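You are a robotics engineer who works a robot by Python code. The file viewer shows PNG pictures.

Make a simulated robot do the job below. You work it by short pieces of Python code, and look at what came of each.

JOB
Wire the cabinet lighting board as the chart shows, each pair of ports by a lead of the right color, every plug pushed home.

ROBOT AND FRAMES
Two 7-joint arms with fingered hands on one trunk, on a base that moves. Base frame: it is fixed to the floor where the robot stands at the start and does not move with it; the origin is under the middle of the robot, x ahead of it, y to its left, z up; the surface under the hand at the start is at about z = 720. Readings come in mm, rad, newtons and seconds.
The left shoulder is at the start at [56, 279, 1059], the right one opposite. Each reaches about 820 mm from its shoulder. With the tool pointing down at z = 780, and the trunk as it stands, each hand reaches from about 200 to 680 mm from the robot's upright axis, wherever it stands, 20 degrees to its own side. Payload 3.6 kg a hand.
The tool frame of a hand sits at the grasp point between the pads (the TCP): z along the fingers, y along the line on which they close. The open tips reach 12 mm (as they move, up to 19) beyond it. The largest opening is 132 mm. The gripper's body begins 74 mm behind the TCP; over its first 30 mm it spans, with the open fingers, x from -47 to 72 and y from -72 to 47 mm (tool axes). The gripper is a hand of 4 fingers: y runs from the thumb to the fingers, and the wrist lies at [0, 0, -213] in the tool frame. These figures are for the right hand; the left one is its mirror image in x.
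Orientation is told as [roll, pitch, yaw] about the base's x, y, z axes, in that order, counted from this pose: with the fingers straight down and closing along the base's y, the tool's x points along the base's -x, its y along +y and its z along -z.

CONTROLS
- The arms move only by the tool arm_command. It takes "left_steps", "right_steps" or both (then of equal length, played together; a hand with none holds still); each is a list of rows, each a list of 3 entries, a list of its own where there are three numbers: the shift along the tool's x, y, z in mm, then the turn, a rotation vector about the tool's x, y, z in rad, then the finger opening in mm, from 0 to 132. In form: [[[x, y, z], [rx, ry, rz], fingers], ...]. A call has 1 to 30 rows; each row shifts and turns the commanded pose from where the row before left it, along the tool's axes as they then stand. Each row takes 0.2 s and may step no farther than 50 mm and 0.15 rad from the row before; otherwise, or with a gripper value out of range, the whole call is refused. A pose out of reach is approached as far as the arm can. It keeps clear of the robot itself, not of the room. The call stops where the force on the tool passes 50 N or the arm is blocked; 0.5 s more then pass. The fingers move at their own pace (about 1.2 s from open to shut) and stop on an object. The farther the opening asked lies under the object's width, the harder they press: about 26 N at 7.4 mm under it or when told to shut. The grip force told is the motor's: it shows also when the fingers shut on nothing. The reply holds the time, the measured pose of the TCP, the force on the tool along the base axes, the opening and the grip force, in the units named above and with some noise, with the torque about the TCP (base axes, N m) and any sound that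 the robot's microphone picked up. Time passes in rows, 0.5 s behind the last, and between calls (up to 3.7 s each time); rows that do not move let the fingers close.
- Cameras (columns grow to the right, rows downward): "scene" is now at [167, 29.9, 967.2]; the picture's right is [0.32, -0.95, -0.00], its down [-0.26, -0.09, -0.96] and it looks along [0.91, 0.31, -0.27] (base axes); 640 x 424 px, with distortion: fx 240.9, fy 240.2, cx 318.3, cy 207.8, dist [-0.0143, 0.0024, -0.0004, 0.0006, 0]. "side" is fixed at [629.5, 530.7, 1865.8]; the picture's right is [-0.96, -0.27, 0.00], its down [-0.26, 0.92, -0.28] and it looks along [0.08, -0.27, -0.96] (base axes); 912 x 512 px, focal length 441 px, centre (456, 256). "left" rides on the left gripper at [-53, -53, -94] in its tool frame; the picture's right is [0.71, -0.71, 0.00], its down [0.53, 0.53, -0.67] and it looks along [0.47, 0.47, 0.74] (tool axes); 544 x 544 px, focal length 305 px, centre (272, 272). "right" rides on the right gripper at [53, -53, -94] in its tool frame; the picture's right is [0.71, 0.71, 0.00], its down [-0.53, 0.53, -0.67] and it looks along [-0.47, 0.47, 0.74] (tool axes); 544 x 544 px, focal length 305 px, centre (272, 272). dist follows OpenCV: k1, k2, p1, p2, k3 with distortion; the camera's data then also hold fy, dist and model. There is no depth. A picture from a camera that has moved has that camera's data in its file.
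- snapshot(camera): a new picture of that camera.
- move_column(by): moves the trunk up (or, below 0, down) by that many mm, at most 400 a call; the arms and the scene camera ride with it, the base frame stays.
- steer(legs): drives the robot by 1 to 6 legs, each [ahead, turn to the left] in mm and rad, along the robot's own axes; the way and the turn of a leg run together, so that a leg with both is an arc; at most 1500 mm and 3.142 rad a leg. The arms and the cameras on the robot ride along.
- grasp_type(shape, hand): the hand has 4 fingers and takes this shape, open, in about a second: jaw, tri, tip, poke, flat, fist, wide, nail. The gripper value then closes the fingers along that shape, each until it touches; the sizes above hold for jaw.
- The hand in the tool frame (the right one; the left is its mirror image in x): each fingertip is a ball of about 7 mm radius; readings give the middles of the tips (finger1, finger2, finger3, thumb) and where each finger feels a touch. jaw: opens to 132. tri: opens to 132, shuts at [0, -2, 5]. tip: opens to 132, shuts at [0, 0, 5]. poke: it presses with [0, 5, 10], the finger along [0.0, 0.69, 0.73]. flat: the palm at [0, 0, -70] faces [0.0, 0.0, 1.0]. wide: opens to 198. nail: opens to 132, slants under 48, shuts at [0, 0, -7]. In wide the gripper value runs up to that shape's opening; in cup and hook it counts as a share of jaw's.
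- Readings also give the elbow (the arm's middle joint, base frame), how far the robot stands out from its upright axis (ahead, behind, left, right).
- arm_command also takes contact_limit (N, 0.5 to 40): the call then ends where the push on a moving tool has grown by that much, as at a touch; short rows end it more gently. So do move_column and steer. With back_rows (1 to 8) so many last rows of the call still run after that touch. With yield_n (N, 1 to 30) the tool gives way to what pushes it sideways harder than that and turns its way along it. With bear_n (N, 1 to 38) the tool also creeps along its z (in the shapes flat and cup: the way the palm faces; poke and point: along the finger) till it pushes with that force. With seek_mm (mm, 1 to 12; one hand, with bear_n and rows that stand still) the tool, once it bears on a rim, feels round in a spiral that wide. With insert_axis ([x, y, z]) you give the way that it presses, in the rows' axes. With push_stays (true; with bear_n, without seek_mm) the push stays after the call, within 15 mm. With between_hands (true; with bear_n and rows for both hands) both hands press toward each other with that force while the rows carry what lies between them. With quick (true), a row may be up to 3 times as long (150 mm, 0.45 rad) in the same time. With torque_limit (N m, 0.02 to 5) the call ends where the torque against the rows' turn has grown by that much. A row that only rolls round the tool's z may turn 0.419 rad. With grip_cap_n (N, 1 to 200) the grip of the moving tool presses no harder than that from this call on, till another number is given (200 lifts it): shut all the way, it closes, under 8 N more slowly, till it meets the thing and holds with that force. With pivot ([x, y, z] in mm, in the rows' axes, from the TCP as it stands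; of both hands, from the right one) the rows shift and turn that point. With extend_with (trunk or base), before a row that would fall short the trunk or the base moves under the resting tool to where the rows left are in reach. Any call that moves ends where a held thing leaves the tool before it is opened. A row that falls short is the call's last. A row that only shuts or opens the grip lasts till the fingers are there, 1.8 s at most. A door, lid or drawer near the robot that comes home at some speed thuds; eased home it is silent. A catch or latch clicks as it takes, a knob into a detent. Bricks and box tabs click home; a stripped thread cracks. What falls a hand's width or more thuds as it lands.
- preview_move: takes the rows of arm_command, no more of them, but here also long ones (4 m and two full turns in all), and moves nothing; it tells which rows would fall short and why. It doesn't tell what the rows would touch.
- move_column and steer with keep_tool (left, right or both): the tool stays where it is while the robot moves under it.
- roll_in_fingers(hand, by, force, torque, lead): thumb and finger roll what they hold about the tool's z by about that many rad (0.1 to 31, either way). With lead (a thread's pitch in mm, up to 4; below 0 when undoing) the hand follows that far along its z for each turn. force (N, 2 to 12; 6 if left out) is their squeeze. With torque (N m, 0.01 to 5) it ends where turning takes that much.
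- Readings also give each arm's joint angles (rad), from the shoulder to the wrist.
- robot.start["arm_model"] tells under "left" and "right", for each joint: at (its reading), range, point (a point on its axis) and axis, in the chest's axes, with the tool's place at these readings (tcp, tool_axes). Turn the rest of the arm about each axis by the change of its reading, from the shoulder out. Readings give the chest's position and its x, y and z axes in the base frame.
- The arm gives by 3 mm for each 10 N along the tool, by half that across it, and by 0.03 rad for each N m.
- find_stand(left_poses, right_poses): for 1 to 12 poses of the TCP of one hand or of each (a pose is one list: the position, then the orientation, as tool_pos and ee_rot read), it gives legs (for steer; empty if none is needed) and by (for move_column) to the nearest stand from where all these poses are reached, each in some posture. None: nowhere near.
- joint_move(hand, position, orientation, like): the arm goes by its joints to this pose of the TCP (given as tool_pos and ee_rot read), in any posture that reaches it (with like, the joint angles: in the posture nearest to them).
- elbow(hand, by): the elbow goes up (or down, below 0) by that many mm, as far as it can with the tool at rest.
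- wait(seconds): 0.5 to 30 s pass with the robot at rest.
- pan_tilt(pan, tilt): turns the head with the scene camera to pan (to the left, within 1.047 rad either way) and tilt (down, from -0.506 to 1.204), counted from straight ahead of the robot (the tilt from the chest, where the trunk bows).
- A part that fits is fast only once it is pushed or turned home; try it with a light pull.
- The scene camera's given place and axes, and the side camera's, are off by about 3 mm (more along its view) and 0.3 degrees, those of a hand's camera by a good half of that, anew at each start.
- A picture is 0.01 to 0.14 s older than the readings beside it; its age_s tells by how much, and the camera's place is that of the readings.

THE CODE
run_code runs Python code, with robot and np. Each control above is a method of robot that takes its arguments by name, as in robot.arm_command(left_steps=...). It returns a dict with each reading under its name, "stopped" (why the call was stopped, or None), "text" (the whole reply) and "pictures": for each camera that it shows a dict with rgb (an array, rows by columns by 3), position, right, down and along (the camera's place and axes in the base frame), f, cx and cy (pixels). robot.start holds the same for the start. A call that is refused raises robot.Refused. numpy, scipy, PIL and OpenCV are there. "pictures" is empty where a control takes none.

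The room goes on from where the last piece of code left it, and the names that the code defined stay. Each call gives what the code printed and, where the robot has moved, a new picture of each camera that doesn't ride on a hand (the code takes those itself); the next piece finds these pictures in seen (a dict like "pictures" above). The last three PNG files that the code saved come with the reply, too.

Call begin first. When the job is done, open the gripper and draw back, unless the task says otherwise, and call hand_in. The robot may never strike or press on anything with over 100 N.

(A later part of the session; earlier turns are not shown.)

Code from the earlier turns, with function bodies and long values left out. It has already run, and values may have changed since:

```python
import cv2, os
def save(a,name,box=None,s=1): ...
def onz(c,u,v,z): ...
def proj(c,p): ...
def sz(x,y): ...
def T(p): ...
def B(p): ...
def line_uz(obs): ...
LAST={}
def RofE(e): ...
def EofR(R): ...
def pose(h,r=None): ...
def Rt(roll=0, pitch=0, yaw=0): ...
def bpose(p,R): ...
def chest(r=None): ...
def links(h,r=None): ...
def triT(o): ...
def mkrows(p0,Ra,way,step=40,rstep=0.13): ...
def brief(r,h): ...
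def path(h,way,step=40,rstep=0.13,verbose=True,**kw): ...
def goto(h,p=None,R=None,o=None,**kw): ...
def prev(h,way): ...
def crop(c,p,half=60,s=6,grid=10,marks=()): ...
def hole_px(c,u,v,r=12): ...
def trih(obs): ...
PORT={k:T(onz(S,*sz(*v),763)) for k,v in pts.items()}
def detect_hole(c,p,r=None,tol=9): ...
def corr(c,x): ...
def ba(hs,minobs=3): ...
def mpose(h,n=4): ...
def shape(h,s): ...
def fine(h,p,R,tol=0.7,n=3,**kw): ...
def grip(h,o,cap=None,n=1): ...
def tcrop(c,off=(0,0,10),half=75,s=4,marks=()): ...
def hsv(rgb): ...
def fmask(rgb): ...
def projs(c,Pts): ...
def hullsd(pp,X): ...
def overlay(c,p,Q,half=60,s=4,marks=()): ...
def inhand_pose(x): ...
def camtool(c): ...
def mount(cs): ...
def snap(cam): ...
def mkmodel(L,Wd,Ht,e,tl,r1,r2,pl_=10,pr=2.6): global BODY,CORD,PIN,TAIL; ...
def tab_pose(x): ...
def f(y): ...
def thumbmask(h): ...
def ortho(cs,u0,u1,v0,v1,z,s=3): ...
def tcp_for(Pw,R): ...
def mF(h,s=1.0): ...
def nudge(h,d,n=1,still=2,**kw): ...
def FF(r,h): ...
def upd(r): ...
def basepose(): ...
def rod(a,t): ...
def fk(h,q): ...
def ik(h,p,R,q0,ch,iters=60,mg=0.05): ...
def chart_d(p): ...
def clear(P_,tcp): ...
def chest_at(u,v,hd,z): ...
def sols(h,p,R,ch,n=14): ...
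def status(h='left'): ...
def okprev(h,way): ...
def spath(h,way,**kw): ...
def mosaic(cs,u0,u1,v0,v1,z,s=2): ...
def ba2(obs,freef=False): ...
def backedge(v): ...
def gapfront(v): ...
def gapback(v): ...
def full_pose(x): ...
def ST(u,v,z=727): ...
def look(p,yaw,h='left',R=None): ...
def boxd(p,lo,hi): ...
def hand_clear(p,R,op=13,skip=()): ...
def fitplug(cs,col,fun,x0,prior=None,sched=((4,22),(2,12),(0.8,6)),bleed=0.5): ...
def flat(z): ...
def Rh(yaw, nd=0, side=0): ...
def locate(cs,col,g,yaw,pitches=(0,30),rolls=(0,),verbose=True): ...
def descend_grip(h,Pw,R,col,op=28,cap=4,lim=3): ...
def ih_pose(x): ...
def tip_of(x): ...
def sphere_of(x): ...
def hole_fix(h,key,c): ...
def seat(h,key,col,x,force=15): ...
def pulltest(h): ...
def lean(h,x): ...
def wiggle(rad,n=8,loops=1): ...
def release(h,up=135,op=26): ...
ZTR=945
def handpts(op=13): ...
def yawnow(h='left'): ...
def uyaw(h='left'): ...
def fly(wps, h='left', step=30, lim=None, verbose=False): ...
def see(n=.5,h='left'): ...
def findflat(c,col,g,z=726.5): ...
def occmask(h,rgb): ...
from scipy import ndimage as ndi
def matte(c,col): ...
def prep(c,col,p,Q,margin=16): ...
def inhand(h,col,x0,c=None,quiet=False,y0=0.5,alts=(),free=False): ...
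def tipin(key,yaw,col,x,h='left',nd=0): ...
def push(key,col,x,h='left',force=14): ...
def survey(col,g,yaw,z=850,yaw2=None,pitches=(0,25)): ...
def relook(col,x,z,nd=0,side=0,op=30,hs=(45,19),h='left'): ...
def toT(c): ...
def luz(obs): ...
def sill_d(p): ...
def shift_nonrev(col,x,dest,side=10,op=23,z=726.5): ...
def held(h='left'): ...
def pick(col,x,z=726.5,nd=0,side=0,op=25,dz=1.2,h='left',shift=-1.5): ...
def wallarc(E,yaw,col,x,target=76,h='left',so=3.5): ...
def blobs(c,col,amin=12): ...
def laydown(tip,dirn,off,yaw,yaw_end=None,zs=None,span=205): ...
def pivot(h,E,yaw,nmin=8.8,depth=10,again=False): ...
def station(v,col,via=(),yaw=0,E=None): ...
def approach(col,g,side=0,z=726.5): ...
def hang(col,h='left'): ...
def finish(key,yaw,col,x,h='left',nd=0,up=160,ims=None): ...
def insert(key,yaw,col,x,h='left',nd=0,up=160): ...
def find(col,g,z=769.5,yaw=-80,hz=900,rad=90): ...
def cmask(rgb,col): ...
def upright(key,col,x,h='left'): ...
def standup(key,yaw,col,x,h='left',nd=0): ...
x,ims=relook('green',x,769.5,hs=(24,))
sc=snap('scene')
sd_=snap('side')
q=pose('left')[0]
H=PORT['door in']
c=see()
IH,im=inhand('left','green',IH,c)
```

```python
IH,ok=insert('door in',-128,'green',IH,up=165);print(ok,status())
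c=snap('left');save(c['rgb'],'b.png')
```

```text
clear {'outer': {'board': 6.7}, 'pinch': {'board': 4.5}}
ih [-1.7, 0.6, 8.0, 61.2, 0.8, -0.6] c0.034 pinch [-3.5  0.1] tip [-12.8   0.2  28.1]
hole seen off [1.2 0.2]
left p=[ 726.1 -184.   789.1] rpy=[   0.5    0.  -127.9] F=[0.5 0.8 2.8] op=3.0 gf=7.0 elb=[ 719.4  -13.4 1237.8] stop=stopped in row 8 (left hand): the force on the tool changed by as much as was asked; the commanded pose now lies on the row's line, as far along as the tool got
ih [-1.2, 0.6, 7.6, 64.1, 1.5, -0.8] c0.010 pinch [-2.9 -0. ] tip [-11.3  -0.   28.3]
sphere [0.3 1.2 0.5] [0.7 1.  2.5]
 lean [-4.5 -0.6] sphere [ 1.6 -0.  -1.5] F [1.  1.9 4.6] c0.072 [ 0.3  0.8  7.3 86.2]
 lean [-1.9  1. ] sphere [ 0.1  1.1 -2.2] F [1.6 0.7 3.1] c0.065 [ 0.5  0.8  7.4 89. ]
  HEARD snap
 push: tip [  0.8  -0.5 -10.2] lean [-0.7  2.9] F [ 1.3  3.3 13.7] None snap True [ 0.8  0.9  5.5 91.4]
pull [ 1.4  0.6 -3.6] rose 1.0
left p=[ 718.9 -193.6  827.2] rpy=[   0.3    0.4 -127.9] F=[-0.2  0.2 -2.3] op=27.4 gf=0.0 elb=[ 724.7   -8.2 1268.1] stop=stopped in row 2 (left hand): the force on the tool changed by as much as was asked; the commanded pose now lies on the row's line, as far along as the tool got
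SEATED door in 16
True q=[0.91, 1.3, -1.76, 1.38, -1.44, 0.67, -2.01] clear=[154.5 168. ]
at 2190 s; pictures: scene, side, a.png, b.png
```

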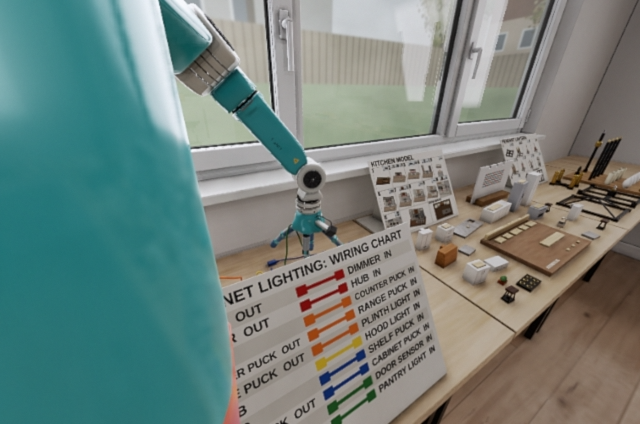

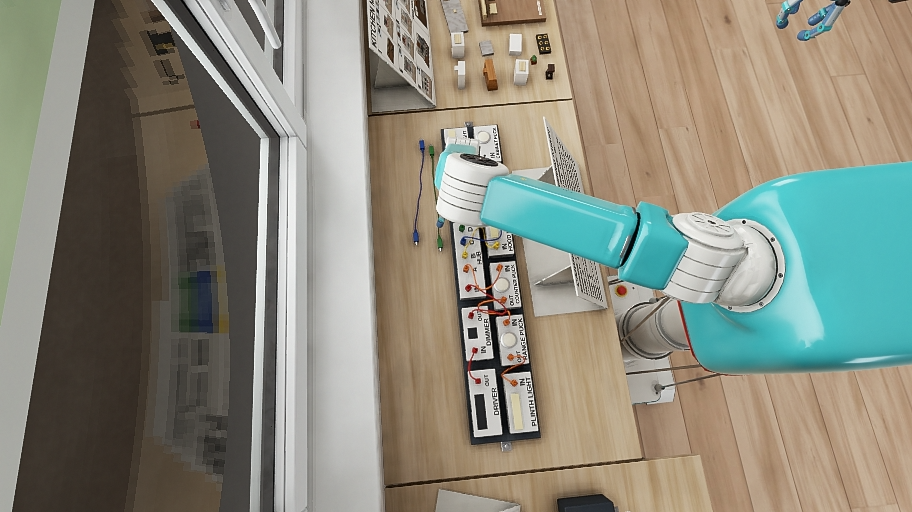

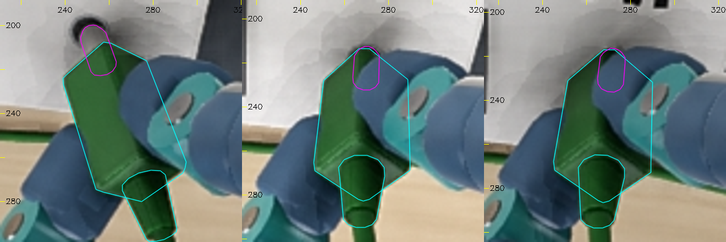

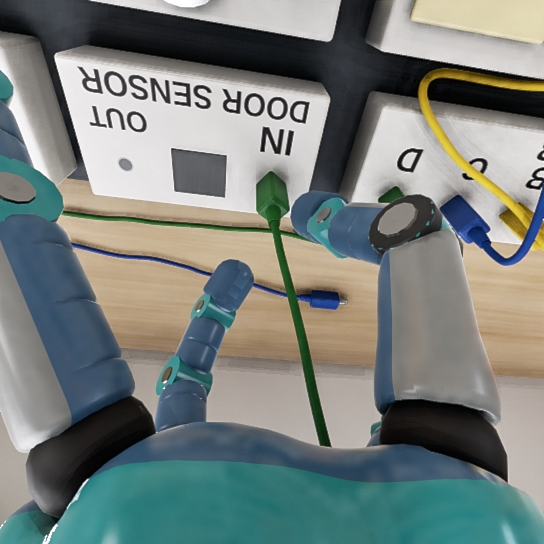

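```python
sc0=snap('scene');q=pose('left')[0]
nudge('left',[0,0,-12],4,1);print(FF(LAST,'left'),LAST.get('left_touch'))
print({k:v for k,v in LAST.items() if k.startswith('left') and ('tip' in k or 'finger' in k)})
c=see();sc=snap('scene')
save(np.hstack([crop(sc0,q+[0,0,30],40,7,0),crop(sc,q+[0,0,30],40,7,0)]),'a.png')
save(c['rgb'],'b.png')
```

```text
[ 0.5 -0.1 -0.4] None
{'left_fingertips': [[-95.6, -0.3, -9.9], [0.9, 19.6, 4.9], [96.5, 0.2, -9.3], [-0.4, -20.2, 4.8]]}
at 2192 s; pictures: scene, side, a.png, b.png
```

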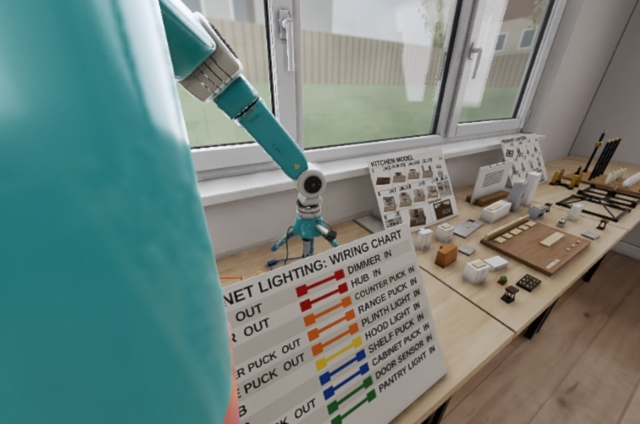

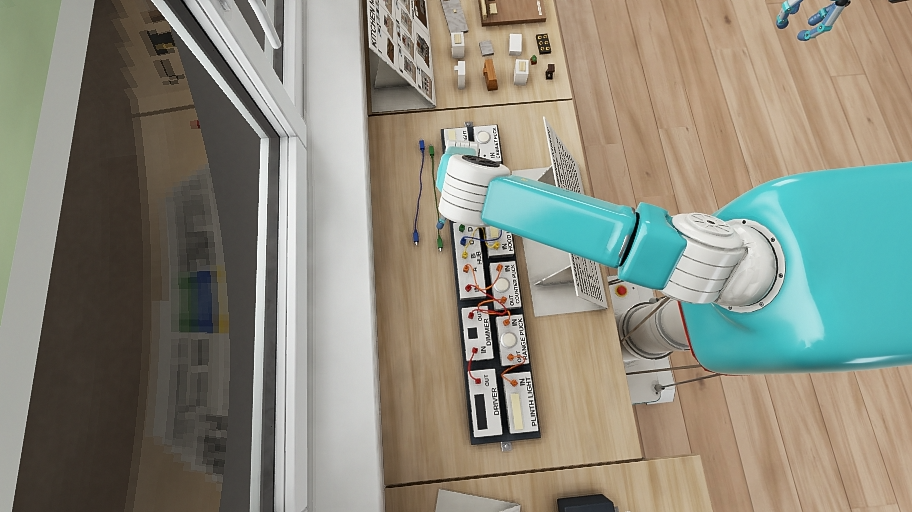

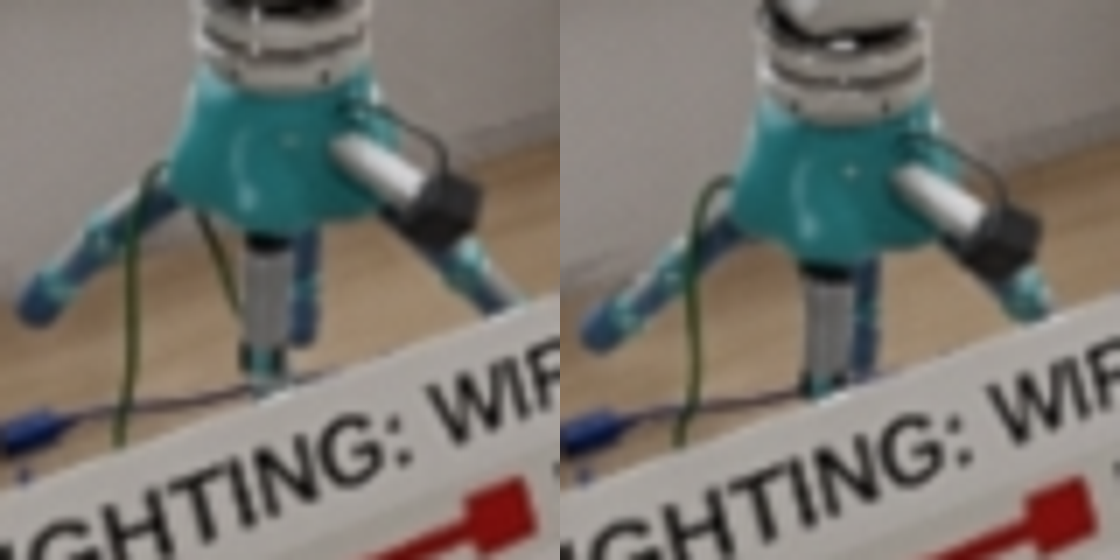

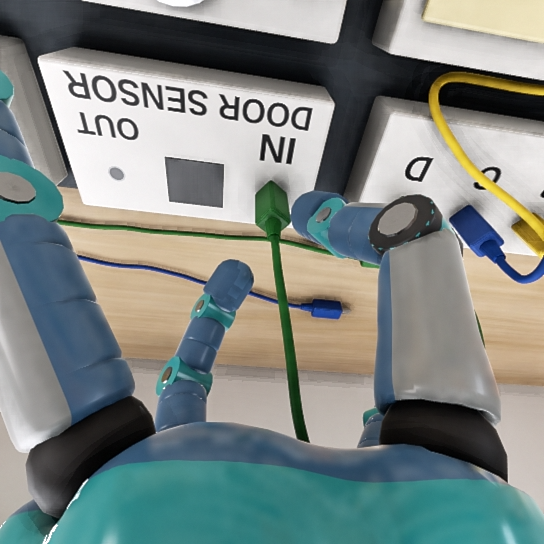

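```python
q,Q=pose('left');hd=np.array([np.cos(np.radians(-128)),np.sin(np.radians(-128)),0])
for d,z in ((50,820),(100,835),(115,850)):
    print(hand_clear(np.array([*(q+hd*d)[:2],z]),Q,27))
ims=[]
for d,z in ((35,818),(70,826),(105,838)):
    p=np.array([*(q+hd*d)[:2],z]);r=goto('left',p,Q,step=5,contact_limit=2.5,verbose=False)
    print(pose('left')[0],FF(LAST,'left'),r['stopped'])
    sc=snap('scene');ims.append(crop(sc,np.array([700,-200,860.]),40,5,0))
    if r['stopped']: break
save(np.hstack(ims),'a.png');c=snap('left');save(c['rgb'],'b.png');print(status())
```

```text
{}
{}
{}
[ 696.1 -221.8  817.8] [-0.3 -0.1  0.1] None
[ 677.8 -249.2  825.7] [-0.3 -0.1  0.1] None
[ 653.8 -274.9  839.1] [-0.3 -0.1  0.1] None
q=[1.02, 1.1, -1.72, 1.22, -1.44, 0.82, -1.93] clear=[ 90.8 231.8]
at 2198 s; pictures: scene, side, a.png, b.png
```

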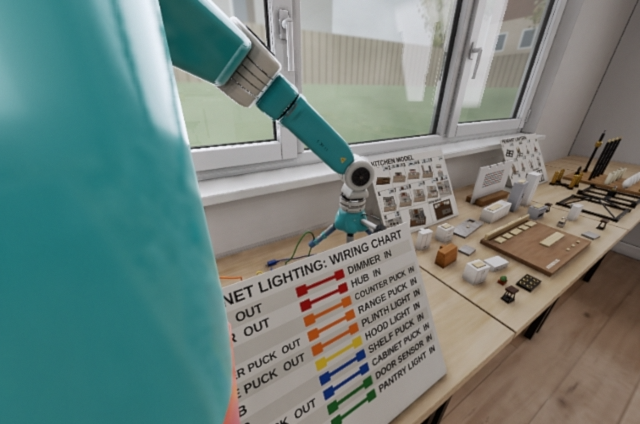

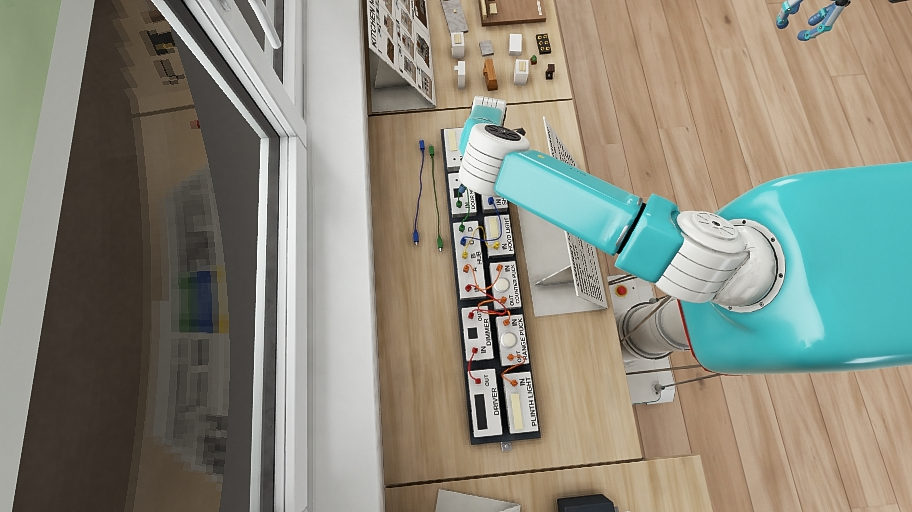

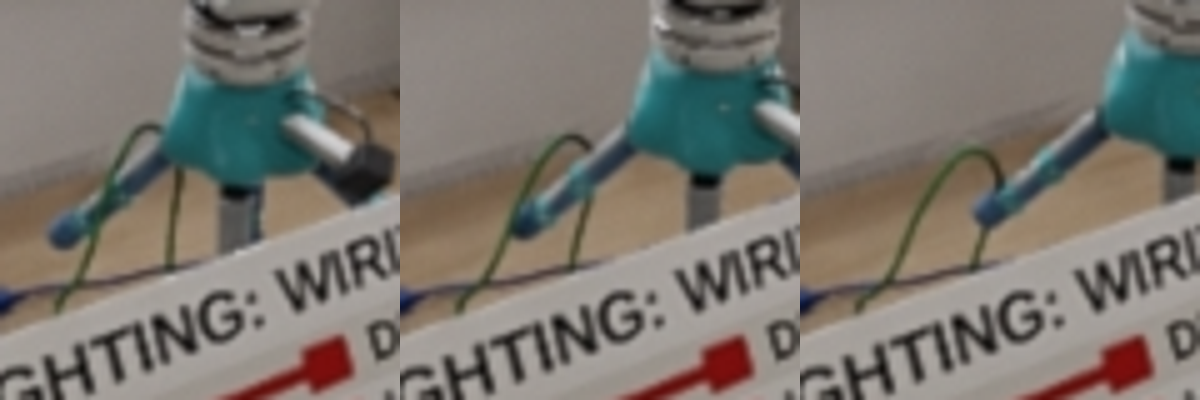

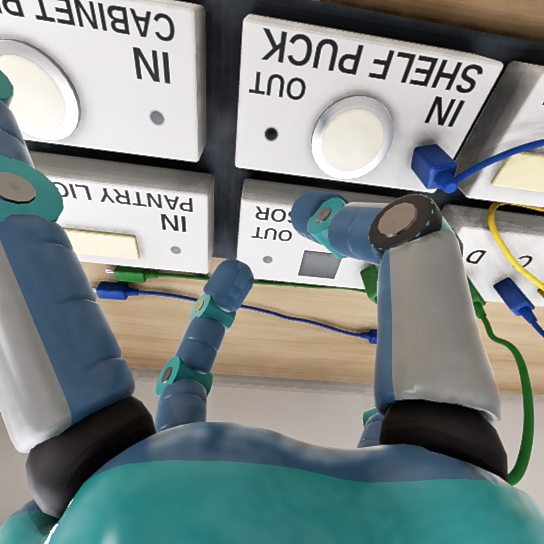

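```python
ims=[]
for p in ([648,-312,848],[655,-325,900],[670,-320,960]):
    print(hand_clear(np.array(p,float),Q,27))
    fly([(p,-128)],lim=2.5,step=8)
    print(pose('left')[0],FF(LAST,'left'),status())
    sc=snap('scene');ims.append(crop(sc,np.array([700,-200,860.]),40,5,0))
save(np.hstack(ims),'a.png');c=snap('left');save(c['rgb'],'b.png')
```

```text
{}
[ 647.  -312.4  848.8] [-0.3 -0.1  0.1] q=[1.04, 1.01, -1.67, 1.06, -1.38, 0.89, -2.03] clear=[ 84.4 238.6]
{}
[ 653.8 -324.2  900. ] [-0.3 -0.1  0.1] q=[1.11, 1.09, -1.65, 1.11, -1.36, 0.98, -2.04] clear=[ 95.4 232.6]
{}
[ 671.7 -319.6  959.3] [-0.3 -0.1  0.1] q=[1.24, 1.22, -1.69, 1.24, -1.31, 1.06, -2.04] clear=[125.  231.2]
at 2206 s; pictures: scene, side, a.png, b.png
```

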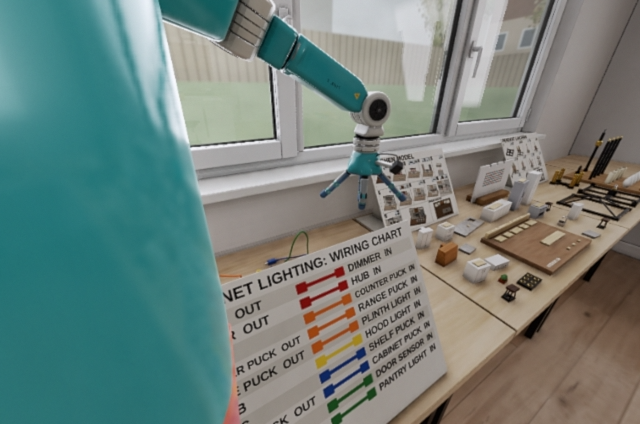

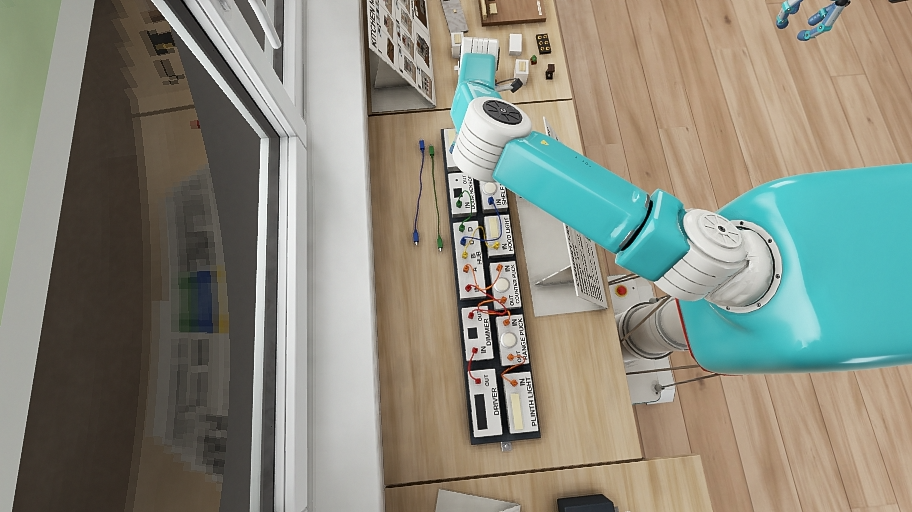

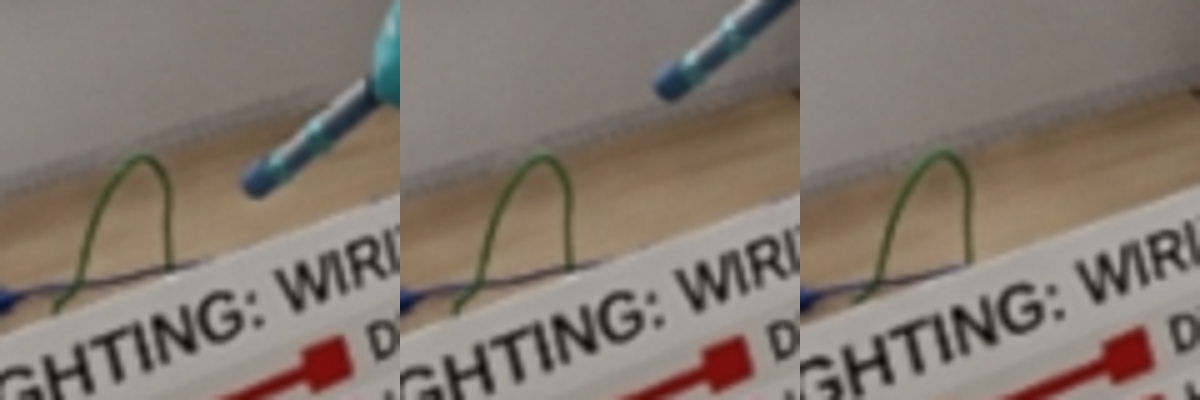

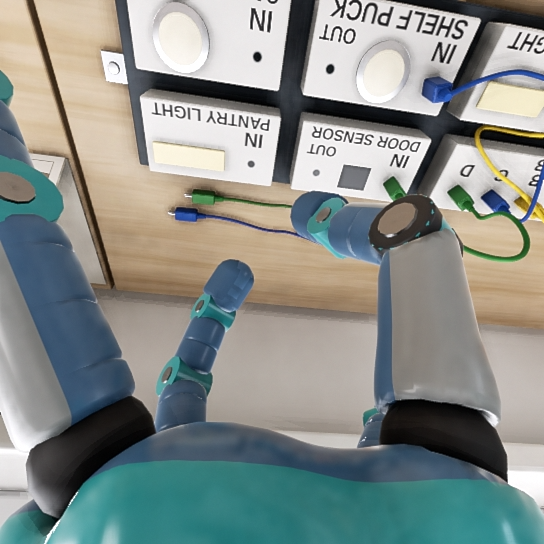

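```python
fly([([740,-190,992],-90)],lim=4)
upd(robot.steer(legs=[[203,0]]));print(basepose(),pose('left')[0],status(),LAST['stopped'])
g=[808,-410,-90]
fly([([800,-405,ZTR],-90),([808,-410,805],-90)],lim=4);c=see();print(status())
x,im0=findflat(c,'blue',g)
xg,im1=findflat(c,'green',[779,-385,-90])
save(np.hstack([im0,im1,cv2.resize(c['rgb'],(440,440))]),'a.png',s=.8)
```

```text
[171.1 -27.1 -90.2] [ 736.6 -397.5  990.6] q=[1.19, 1.68, -1.73, 1.68, -1.37, 0.97, -1.42] clear=[212.7 188.6] None
q=[0.77, 1.2, -1.64, 0.88, -1.07, 0.77, -1.91] clear=[226.9  76.4]
flat [ 804.  -406.1  -89.3] 0.022
flat [ 777.8 -384.5  -89.8] 0.042
at 2224 s; pictures: scene, side, a.png
```

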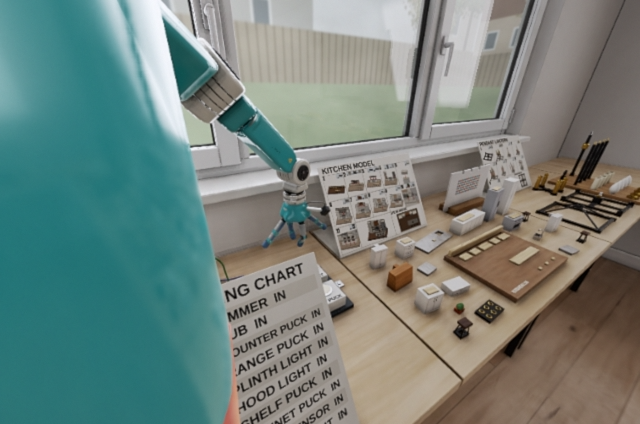

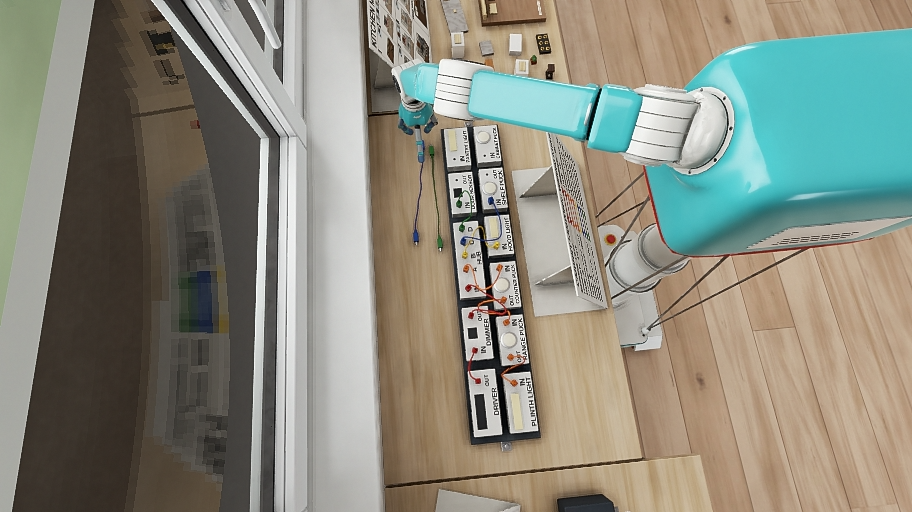

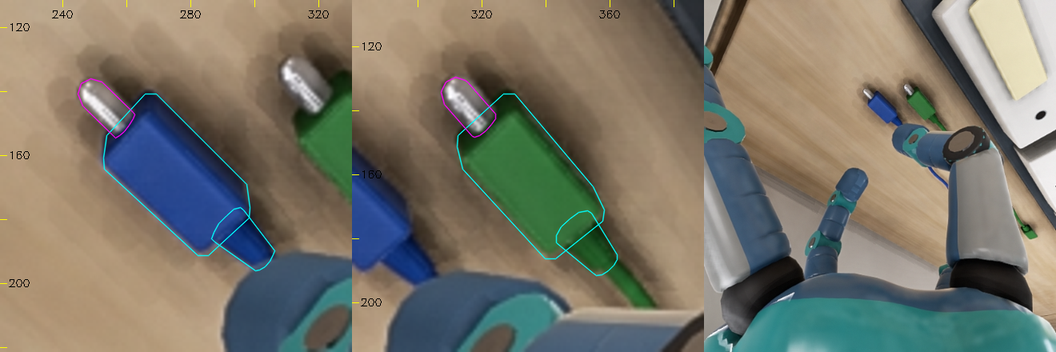

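```python
x,ims=relook('blue',x,726.5,side=-4,hs=(26,),op=24)
x[0]+=1.2
IH,im=pick('blue',x,side=-4,op=21,dz=0.6,shift=0)
save(np.hstack([ims[0],im]),'a.png',s=.6)
IH=station(-340,'blue',via=[([808,-395,785],-85),([800,-350,810],-30)]);print(status())
```

```text
flat [ 804.4 -405.7  -88.5] 0.030
clear {'outer': {'table': 9.2}, 'pinch': {'table': 0.1}}
at [-3.3  2.3 10.9] [-0.3  0.2 -0.1] None
Traceback (most recent call last):
  File "code127", line 3, in <module>
    IH,im=pick('blue',x,side=-4,op=21,dz=0.6,shift=0)
          ~~~~^^^^^^^^^^^^^^^^^^^^^^^^^^^^^^^^^^^^^^^
  File "code66", line 16, in pick
    if np.linalg.norm(e)>3: raise RuntimeError('not at grasp')
                            ^^^^^^^^^^^^^^^^^^^^^^^^^^^^^^^^^^
RuntimeError: not at grasp
at 2237 s; pictures: scene, side
```

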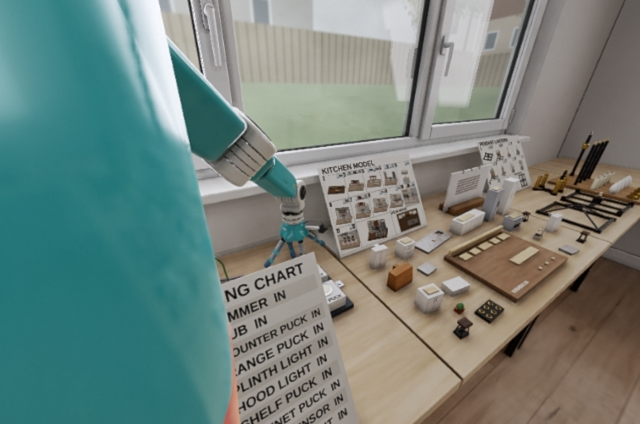

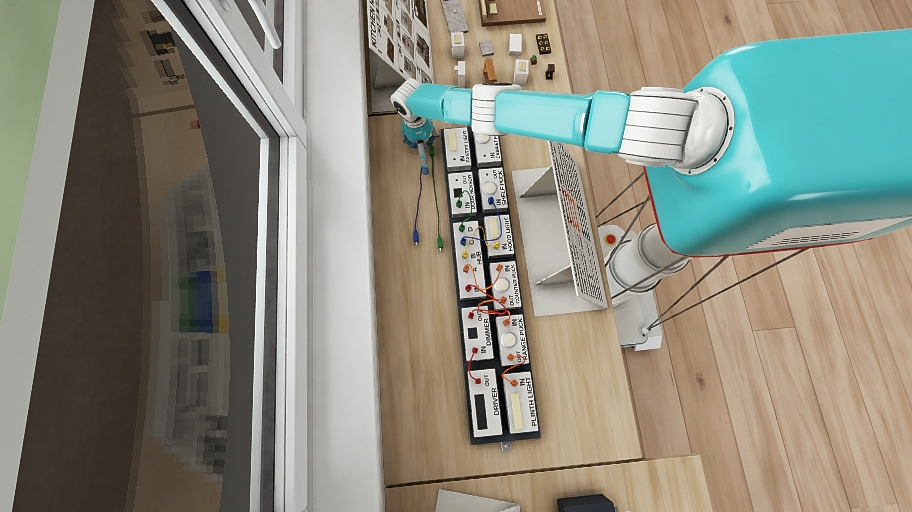

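```python
print(status(),LAST.get('stopped'));print(LAST['text'][-900:])
q,Q=pose('left');r=goto('left',q+[-4,6,50],Q,step=10,contact_limit=4,verbose=False);print(pose('left')[0],status())
print({k:v for k,v in LAST.items() if 'chest' in k})
```

```text
q=[0.64, 0.83, -1.44, 0.22, -0.91, 0.94, -2.29] clear=[120.1  61. ] None
-10.0], [0.0, 16.3, 4.9], [94.8, 0.6, -7.6], [-0.6, -16.7, 5.6]]
left_joint angles: [0.642, 0.831, -1.443, 0.223, -0.906, 0.937, -2.288]
left_elbow: [687.1, 18.3, 1127.1]
right_tool_pos: [267.6, -436.5, 1216.4]
right_ee_rot: [0.0, 0.002, -1.198]
right_contact_force: [0.0, 0.3, 0.2]
right_mean force: [0.42, -0.1, 0.23]
right_torque: [-0.01, -0.01, 0.0]
right_opening: 39.8
right_grasp_force: 0.0
right_shape: jaw
right_fingertips: [[27.3, -0.4, 4.3], [-0.3, 26.3, 4.8], [-27.4, -0.2, 5.0], [-0.3, -26.4, 5.2]]
right_joint angles: [1.464, 0.489, -0.812, 1.44, 1.457, -2.004, -0.38]
right_elbow: [1.4, -403.9, 1311.3]
trunk travel left (down, up): [-574.0, 102.0]
robot x, y, heading: [168.8, 38.5, -1.194]
stands out: [537.0, 255.0, 702.0, 391.0]
chest position: [172.0, 35.4, 1297.0]
chest axes: [[0.3649, -0.931, -0.0034], [0.931, 0.3649, 0.0], [0.0013, -0.0032, 1.0]]
head pan, tilt: [1.04, 0.452]
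[ 799.  -395.2  793.2] q=[0.73, 1.18, -1.62, 0.86, -0.96, 0.77, -1.98] clear=[221.2  76. ]
{'chest position': [172.1, 35.4, 1296.6], 'chest axes': [[0.3649, -0.931, -0.0035], [0.931, 0.3649, -0.0001], [0.0014, -0.0032, 1.0]]}
at 2239 s; pictures: scene, side
```

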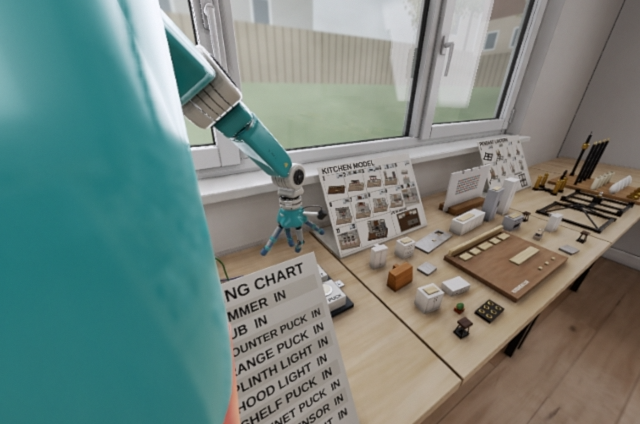

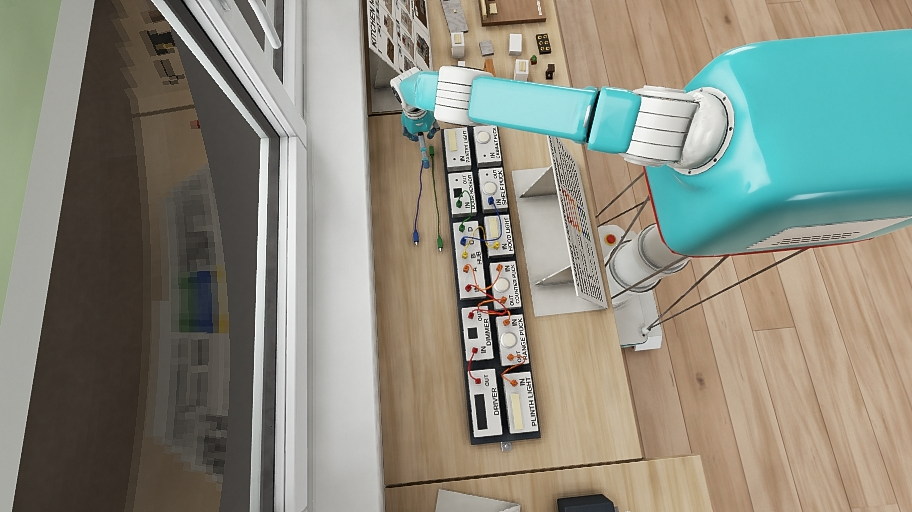

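```python
upd(robot.move_column(by=-55,keep_tool='left'));print(pose('left')[0],status(),LAST['stopped'],LAST['chest position'],LAST['chest axes'][2])
x,ims=relook('blue',[804.4,-405.7,-88.5],726.5,side=-4,hs=(26,),op=24)
x[0]+=1.2
IH,im=pick('blue',x,side=-4,op=21,dz=0.6,shift=0);print(status())
save(np.hstack([ims[0],im]),'a.png',s=.6)
IH=station(-340,'blue',via=[([808,-395,785],-85),([800,-350,810],-30)]);print(status())
```

```text
[ 798.6 -395.8  795. ] q=[0.81, 1.36, -1.64, 1.1, -1.04, 0.79, -1.86] clear=[195.1  75.6] None [172.2, 34.9, 1242.5] [0.0031, -0.0075, 1.0]
flat [ 804.5 -406.2  -89.1] 0.028
clear {'outer': {'table': 9.2}, 'pinch': {'table': 0.1}}
at [ 0.2 -1.4 -0.1] [ 0.2 -1.1  3. ] [None, [1.2, 16.0, 13.2], None, None]
op 8.1 [None, [0.8, 8.7, 8.9], None, [-0.1, -6.2, 4.3]]
ih [-0.1, 0.7, 6.2, 0.6, 0.8, -0.2] c0.058 pinch [-0.1 -1.2] tip [-23.1   0.4   6.4]
q=[0.74, 1.18, -1.58, 0.82, -0.99, 0.84, -2.0] clear=[171.2  59.3]
pivot end [ 1.5  0.7 -0.4] [ 1.5  0.5 -0.5]
ih [0.2, 0.4, 7.9, 61.6, 0.8, 0.2] c0.010 pinch [-2.5 -1.6] tip [-10.8   0.1  28.1]
q=[1.0, 1.51, -1.96, 1.55, -1.36, 0.56, 0.13] clear=[190.4 130.7]
at 2280 s; pictures: scene, side, a.png, b.png
```

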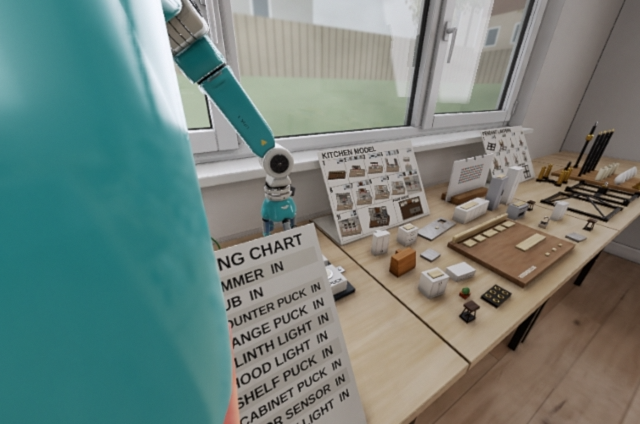

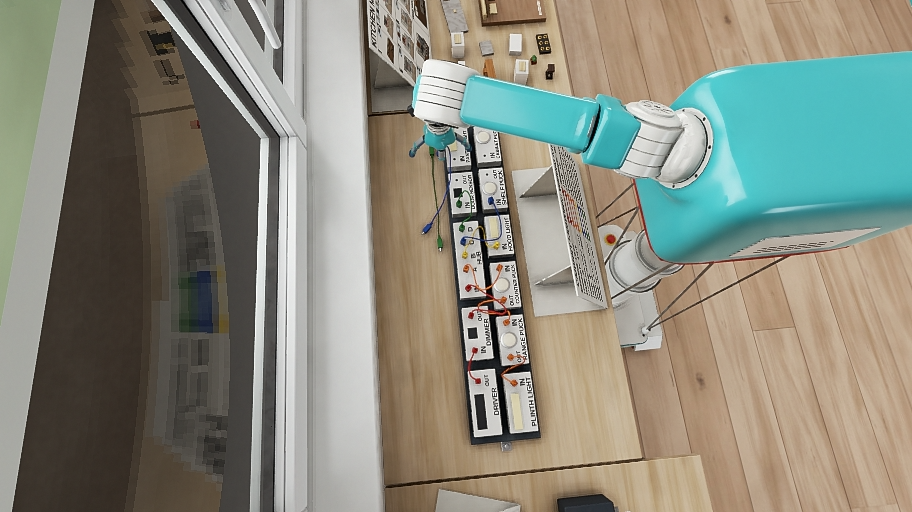

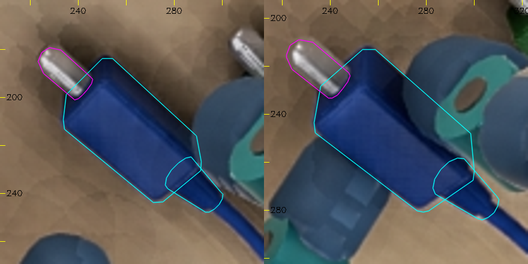

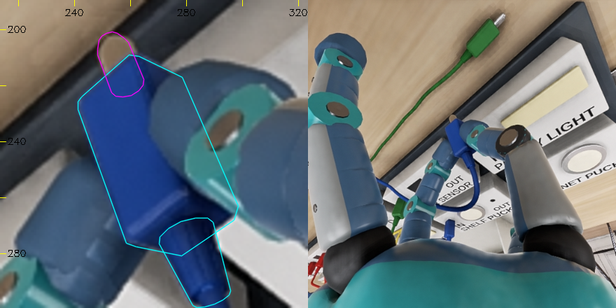

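```python
v=-338
fly([([730,-338,822],0),([gapback(v)-16,v,822],0)],lim=4,step=15)
IH,im=wallarc([gapback(v),v],0,'blue',IH,target=80,so=3)
sd_=snap('side');save(np.hstack([im,crop(sd_,np.array([760,-260,740.]),55,4,0)]),'b.png',s=.8)
print(status())
```

```text
ih [0.5, 0.4, 7.2, 76.9, 2.8, 0.2] c0.011 pinch [-2.1 -1. ] tip [-4.7 -0.7 29.6]
q=[1.08, 1.48, -1.98, 1.81, -1.75, 0.6, 0.64] clear=[108.  198.7]
at 2296 s; pictures: scene, side, b.png
```

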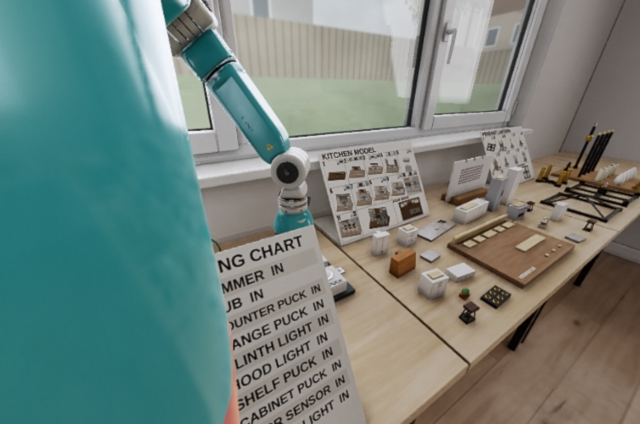

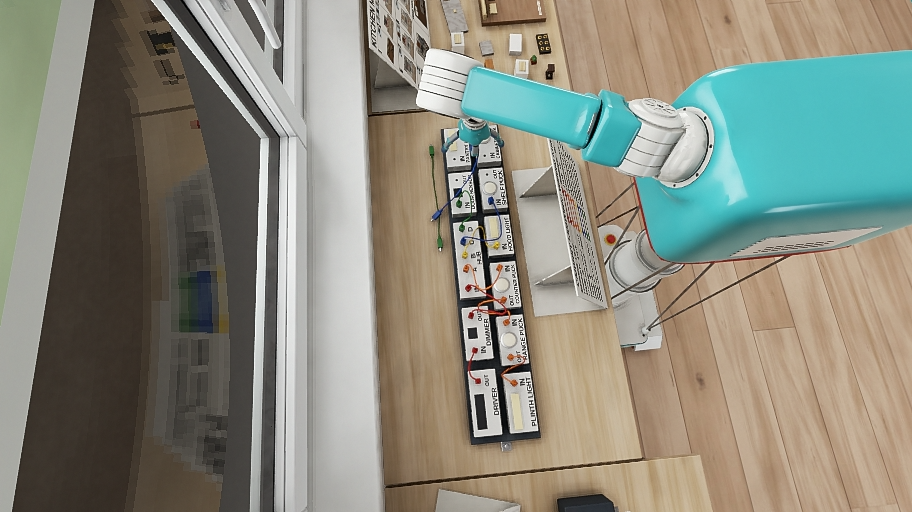

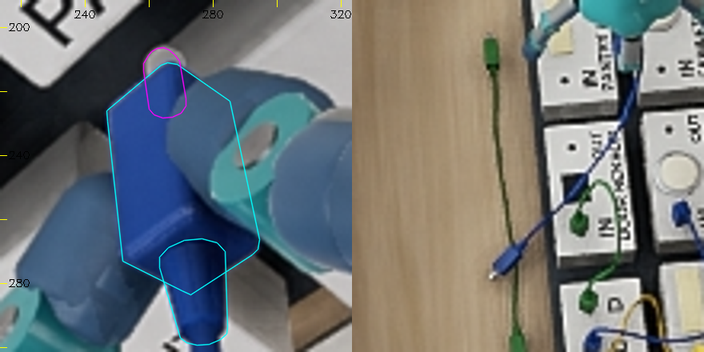

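```python
fly([([690,-338,830],0),([785,-320,900],10),([805,-255,1035],30),([740,-390,1050],58)],lim=4,step=20);print(status())
off,c,best=hang('blue');IH,im=inhand('left','blue',IH,c)
q=pose('left')[0];off=onz(c,best[1],best[2],q[2]-207)-q;print(off)
```

```text
q=[1.32, 1.84, -1.58, 1.76, -1.32, 1.26, 1.16] clear=[231.  188.3]
fit off [ -38.7    3.  -207.7] [-0.7 87.4 14.4] 0.022
ih [0.5, 0.5, 7.8, 74.9, 3.8, -0.9] c0.021 pinch [-2.5 -1.2] tip [-5.4 -1.  29.9]
[ -38.8    3.1 -207. ]
at 2317 s; pictures: scene, side, a.png
```

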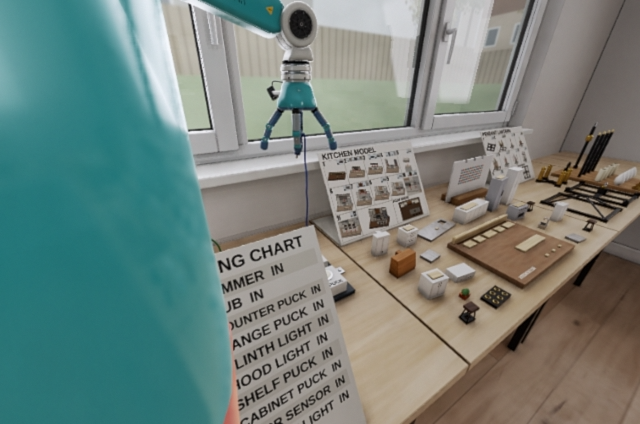

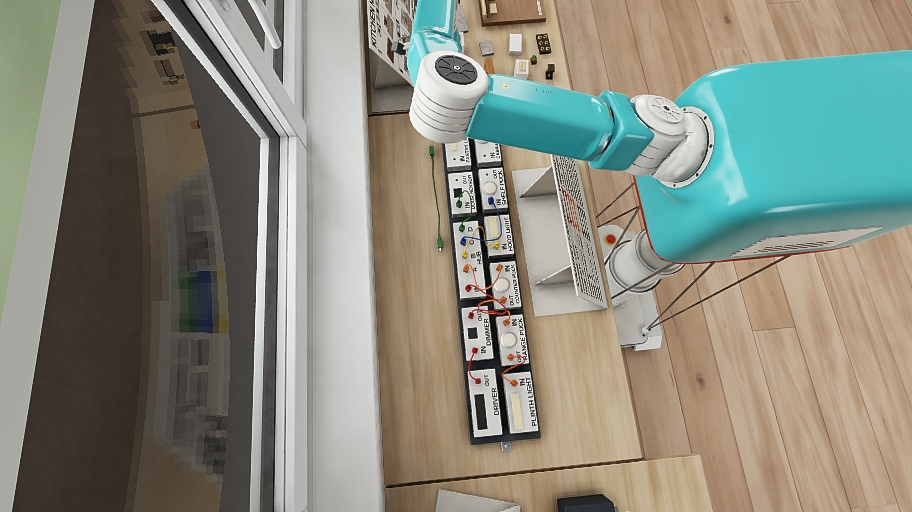

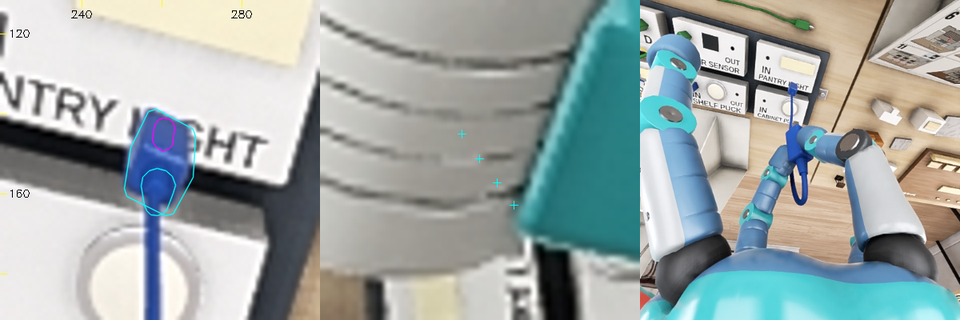

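```python
print([np.round(j['range'],2).tolist() for j in robot.start['arm_model']['left']['joints']] if 'joints' in robot.start['arm_model']['left'] else robot.start['arm_model']['left'])
H=PORT['shelf out']
for y in (-150,-160,-170,-180):
    way=[(np.array([735,-390,1050.]),Rh(-20)),(np.array([720,-390,1050.]),Rh(-95)),(np.array([700,-380,1040.]),Rh(y)),(np.array([690,-380,990.]),Rh(y)),(np.array([650,-310,930.]),Rh(y)),(np.array([638,-280,860.]),Rh(y)),(H+[4,0,12],Rh(y))]
    print(y,okprev('left',way),[hand_clear(p,R,13) for p,R in way[3:]],hand_clear(H+[0,0,170],Rh(y),27))
```

```text
{'at': [1.25472, 1.52804, -0.60266, 1.94883, -1.22086, 1.96227, -0.73932], 'range': [[-1.15192, 2.96706], [-0.40143, 2.56563], [-2.56563, 2.56563], [0.03491, 2.51327], [-2.86234, 2.86234], [-2.00713, 2.00713], [-3.00197, 3.00197]], 'point': [[18.9, 214.5, 1.4], [38.0, 278.5, 14.7], [67.9, 365.6, 31.4], [159.9, 558.2, 86.1], [231.2, 516.6, 136.3], [347.0, 383.0, 220.6], [351.4, 383.0, 165.7]], 'axis': [[0.0003, -0.9553, -0.2956], [0.31, -0.2809, 0.9083], [-0.3193, -0.9306, -0.1788], [0.562, -0.0341, -0.8264], [-0.5912, 0.6822, -0.4302], [0.736, 0.6745, 0.058], [-0.0791, 0.0007, 0.9969]], 'slides': [False, False, False, False, False, False, False], 'tcp': [363.8, 382.9, 8.3], 'tool_axes': [[-0.9969, -0.0008, -0.0791], [-0.0008, 1.0, -0.0007], [0.0791, -0.0007, -0.9969]]}
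-150 True [{}, {}, {'cam': {'chart': 19.9}}, {'outer': {'board': 1.5, 'plugs': 21.2}, 'pinch': {'board': -0.5}}] {}
-160 True [{}, {}, {'cam': {'chart': 24.4}}, {'outer': {'board': 1.5}, 'pinch': {'board': -0.5}}] {}
-170 True [{}, {}, {}, {'outer': {'board': 1.5}, 'pinch': {'board': -0.5}}] {}
-180 True [{}, {}, {}, {'outer': {'board': 1.5}, 'pinch': {'board': -0.5}}] {}
at 2317 s; pictures: scene, side
```

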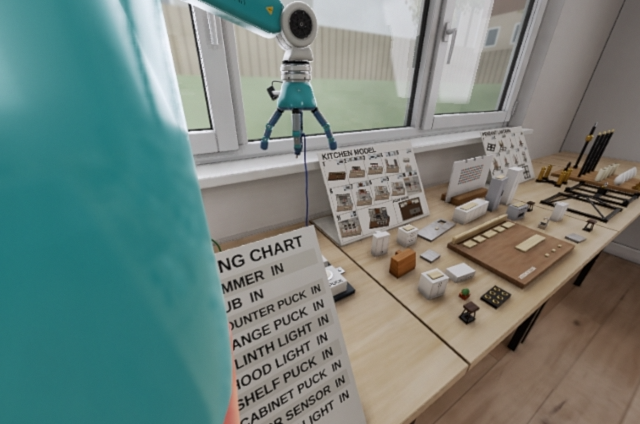

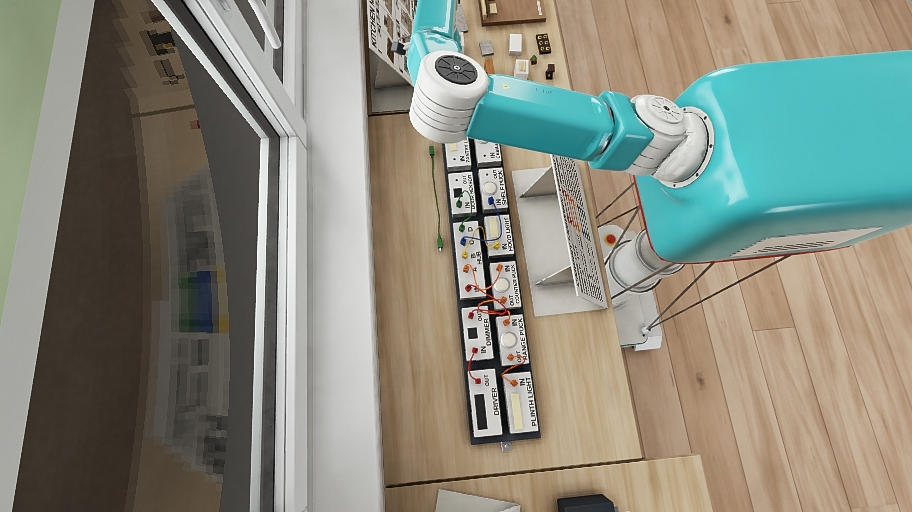

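```python
m=(c['rgb'][...,0].astype(int)-c['rgb'][...,2]>25)&(c['rgb'][...,0]>200)&(c['rgb'][...,1]>195)
lab,n=ndi.label(ndi.binary_opening(m,np.ones((3,3))));p0=proj(c,np.array([725,-390,764.]));k=lab[int(p0[1]),int(p0[0])]
yy,xx=np.nonzero(lab==k);P_=np.array([onz(c,a,b,764) for a,b in zip(xx[::5],yy[::5])]);print('panel',P_.min(0),P_.max(0))
fly([([720,-385,1050],-60),([690,-380,1045],-175)],lim=4,step=20);print(status())
off,c,best=hang('blue');IH,im=inhand('left','blue',IH,c)
q=pose('left')[0];off=onz(c,best[1],best[2],q[2]-207)-q;print(off)
```

```text
panel [ 706.3 -422.7  764. ] [ 725.7 -357.9  764. ]
q=[1.29, 1.85, -1.52, 1.93, -1.37, 1.24, -2.73] clear=[197.8 188.1]
fit off [  21.   -33.6 -216. ] [-0.6 89.3  3.7] 0.012
ih [0.5, 0.5, 7.9, 75.7, 3.0, -0.0] c0.032 pinch [-2.7 -1.2] tip [-5.1 -0.7 30.2]
[  19.5  -32.4 -207. ]
at 2328 s; pictures: scene, side, a.png
```

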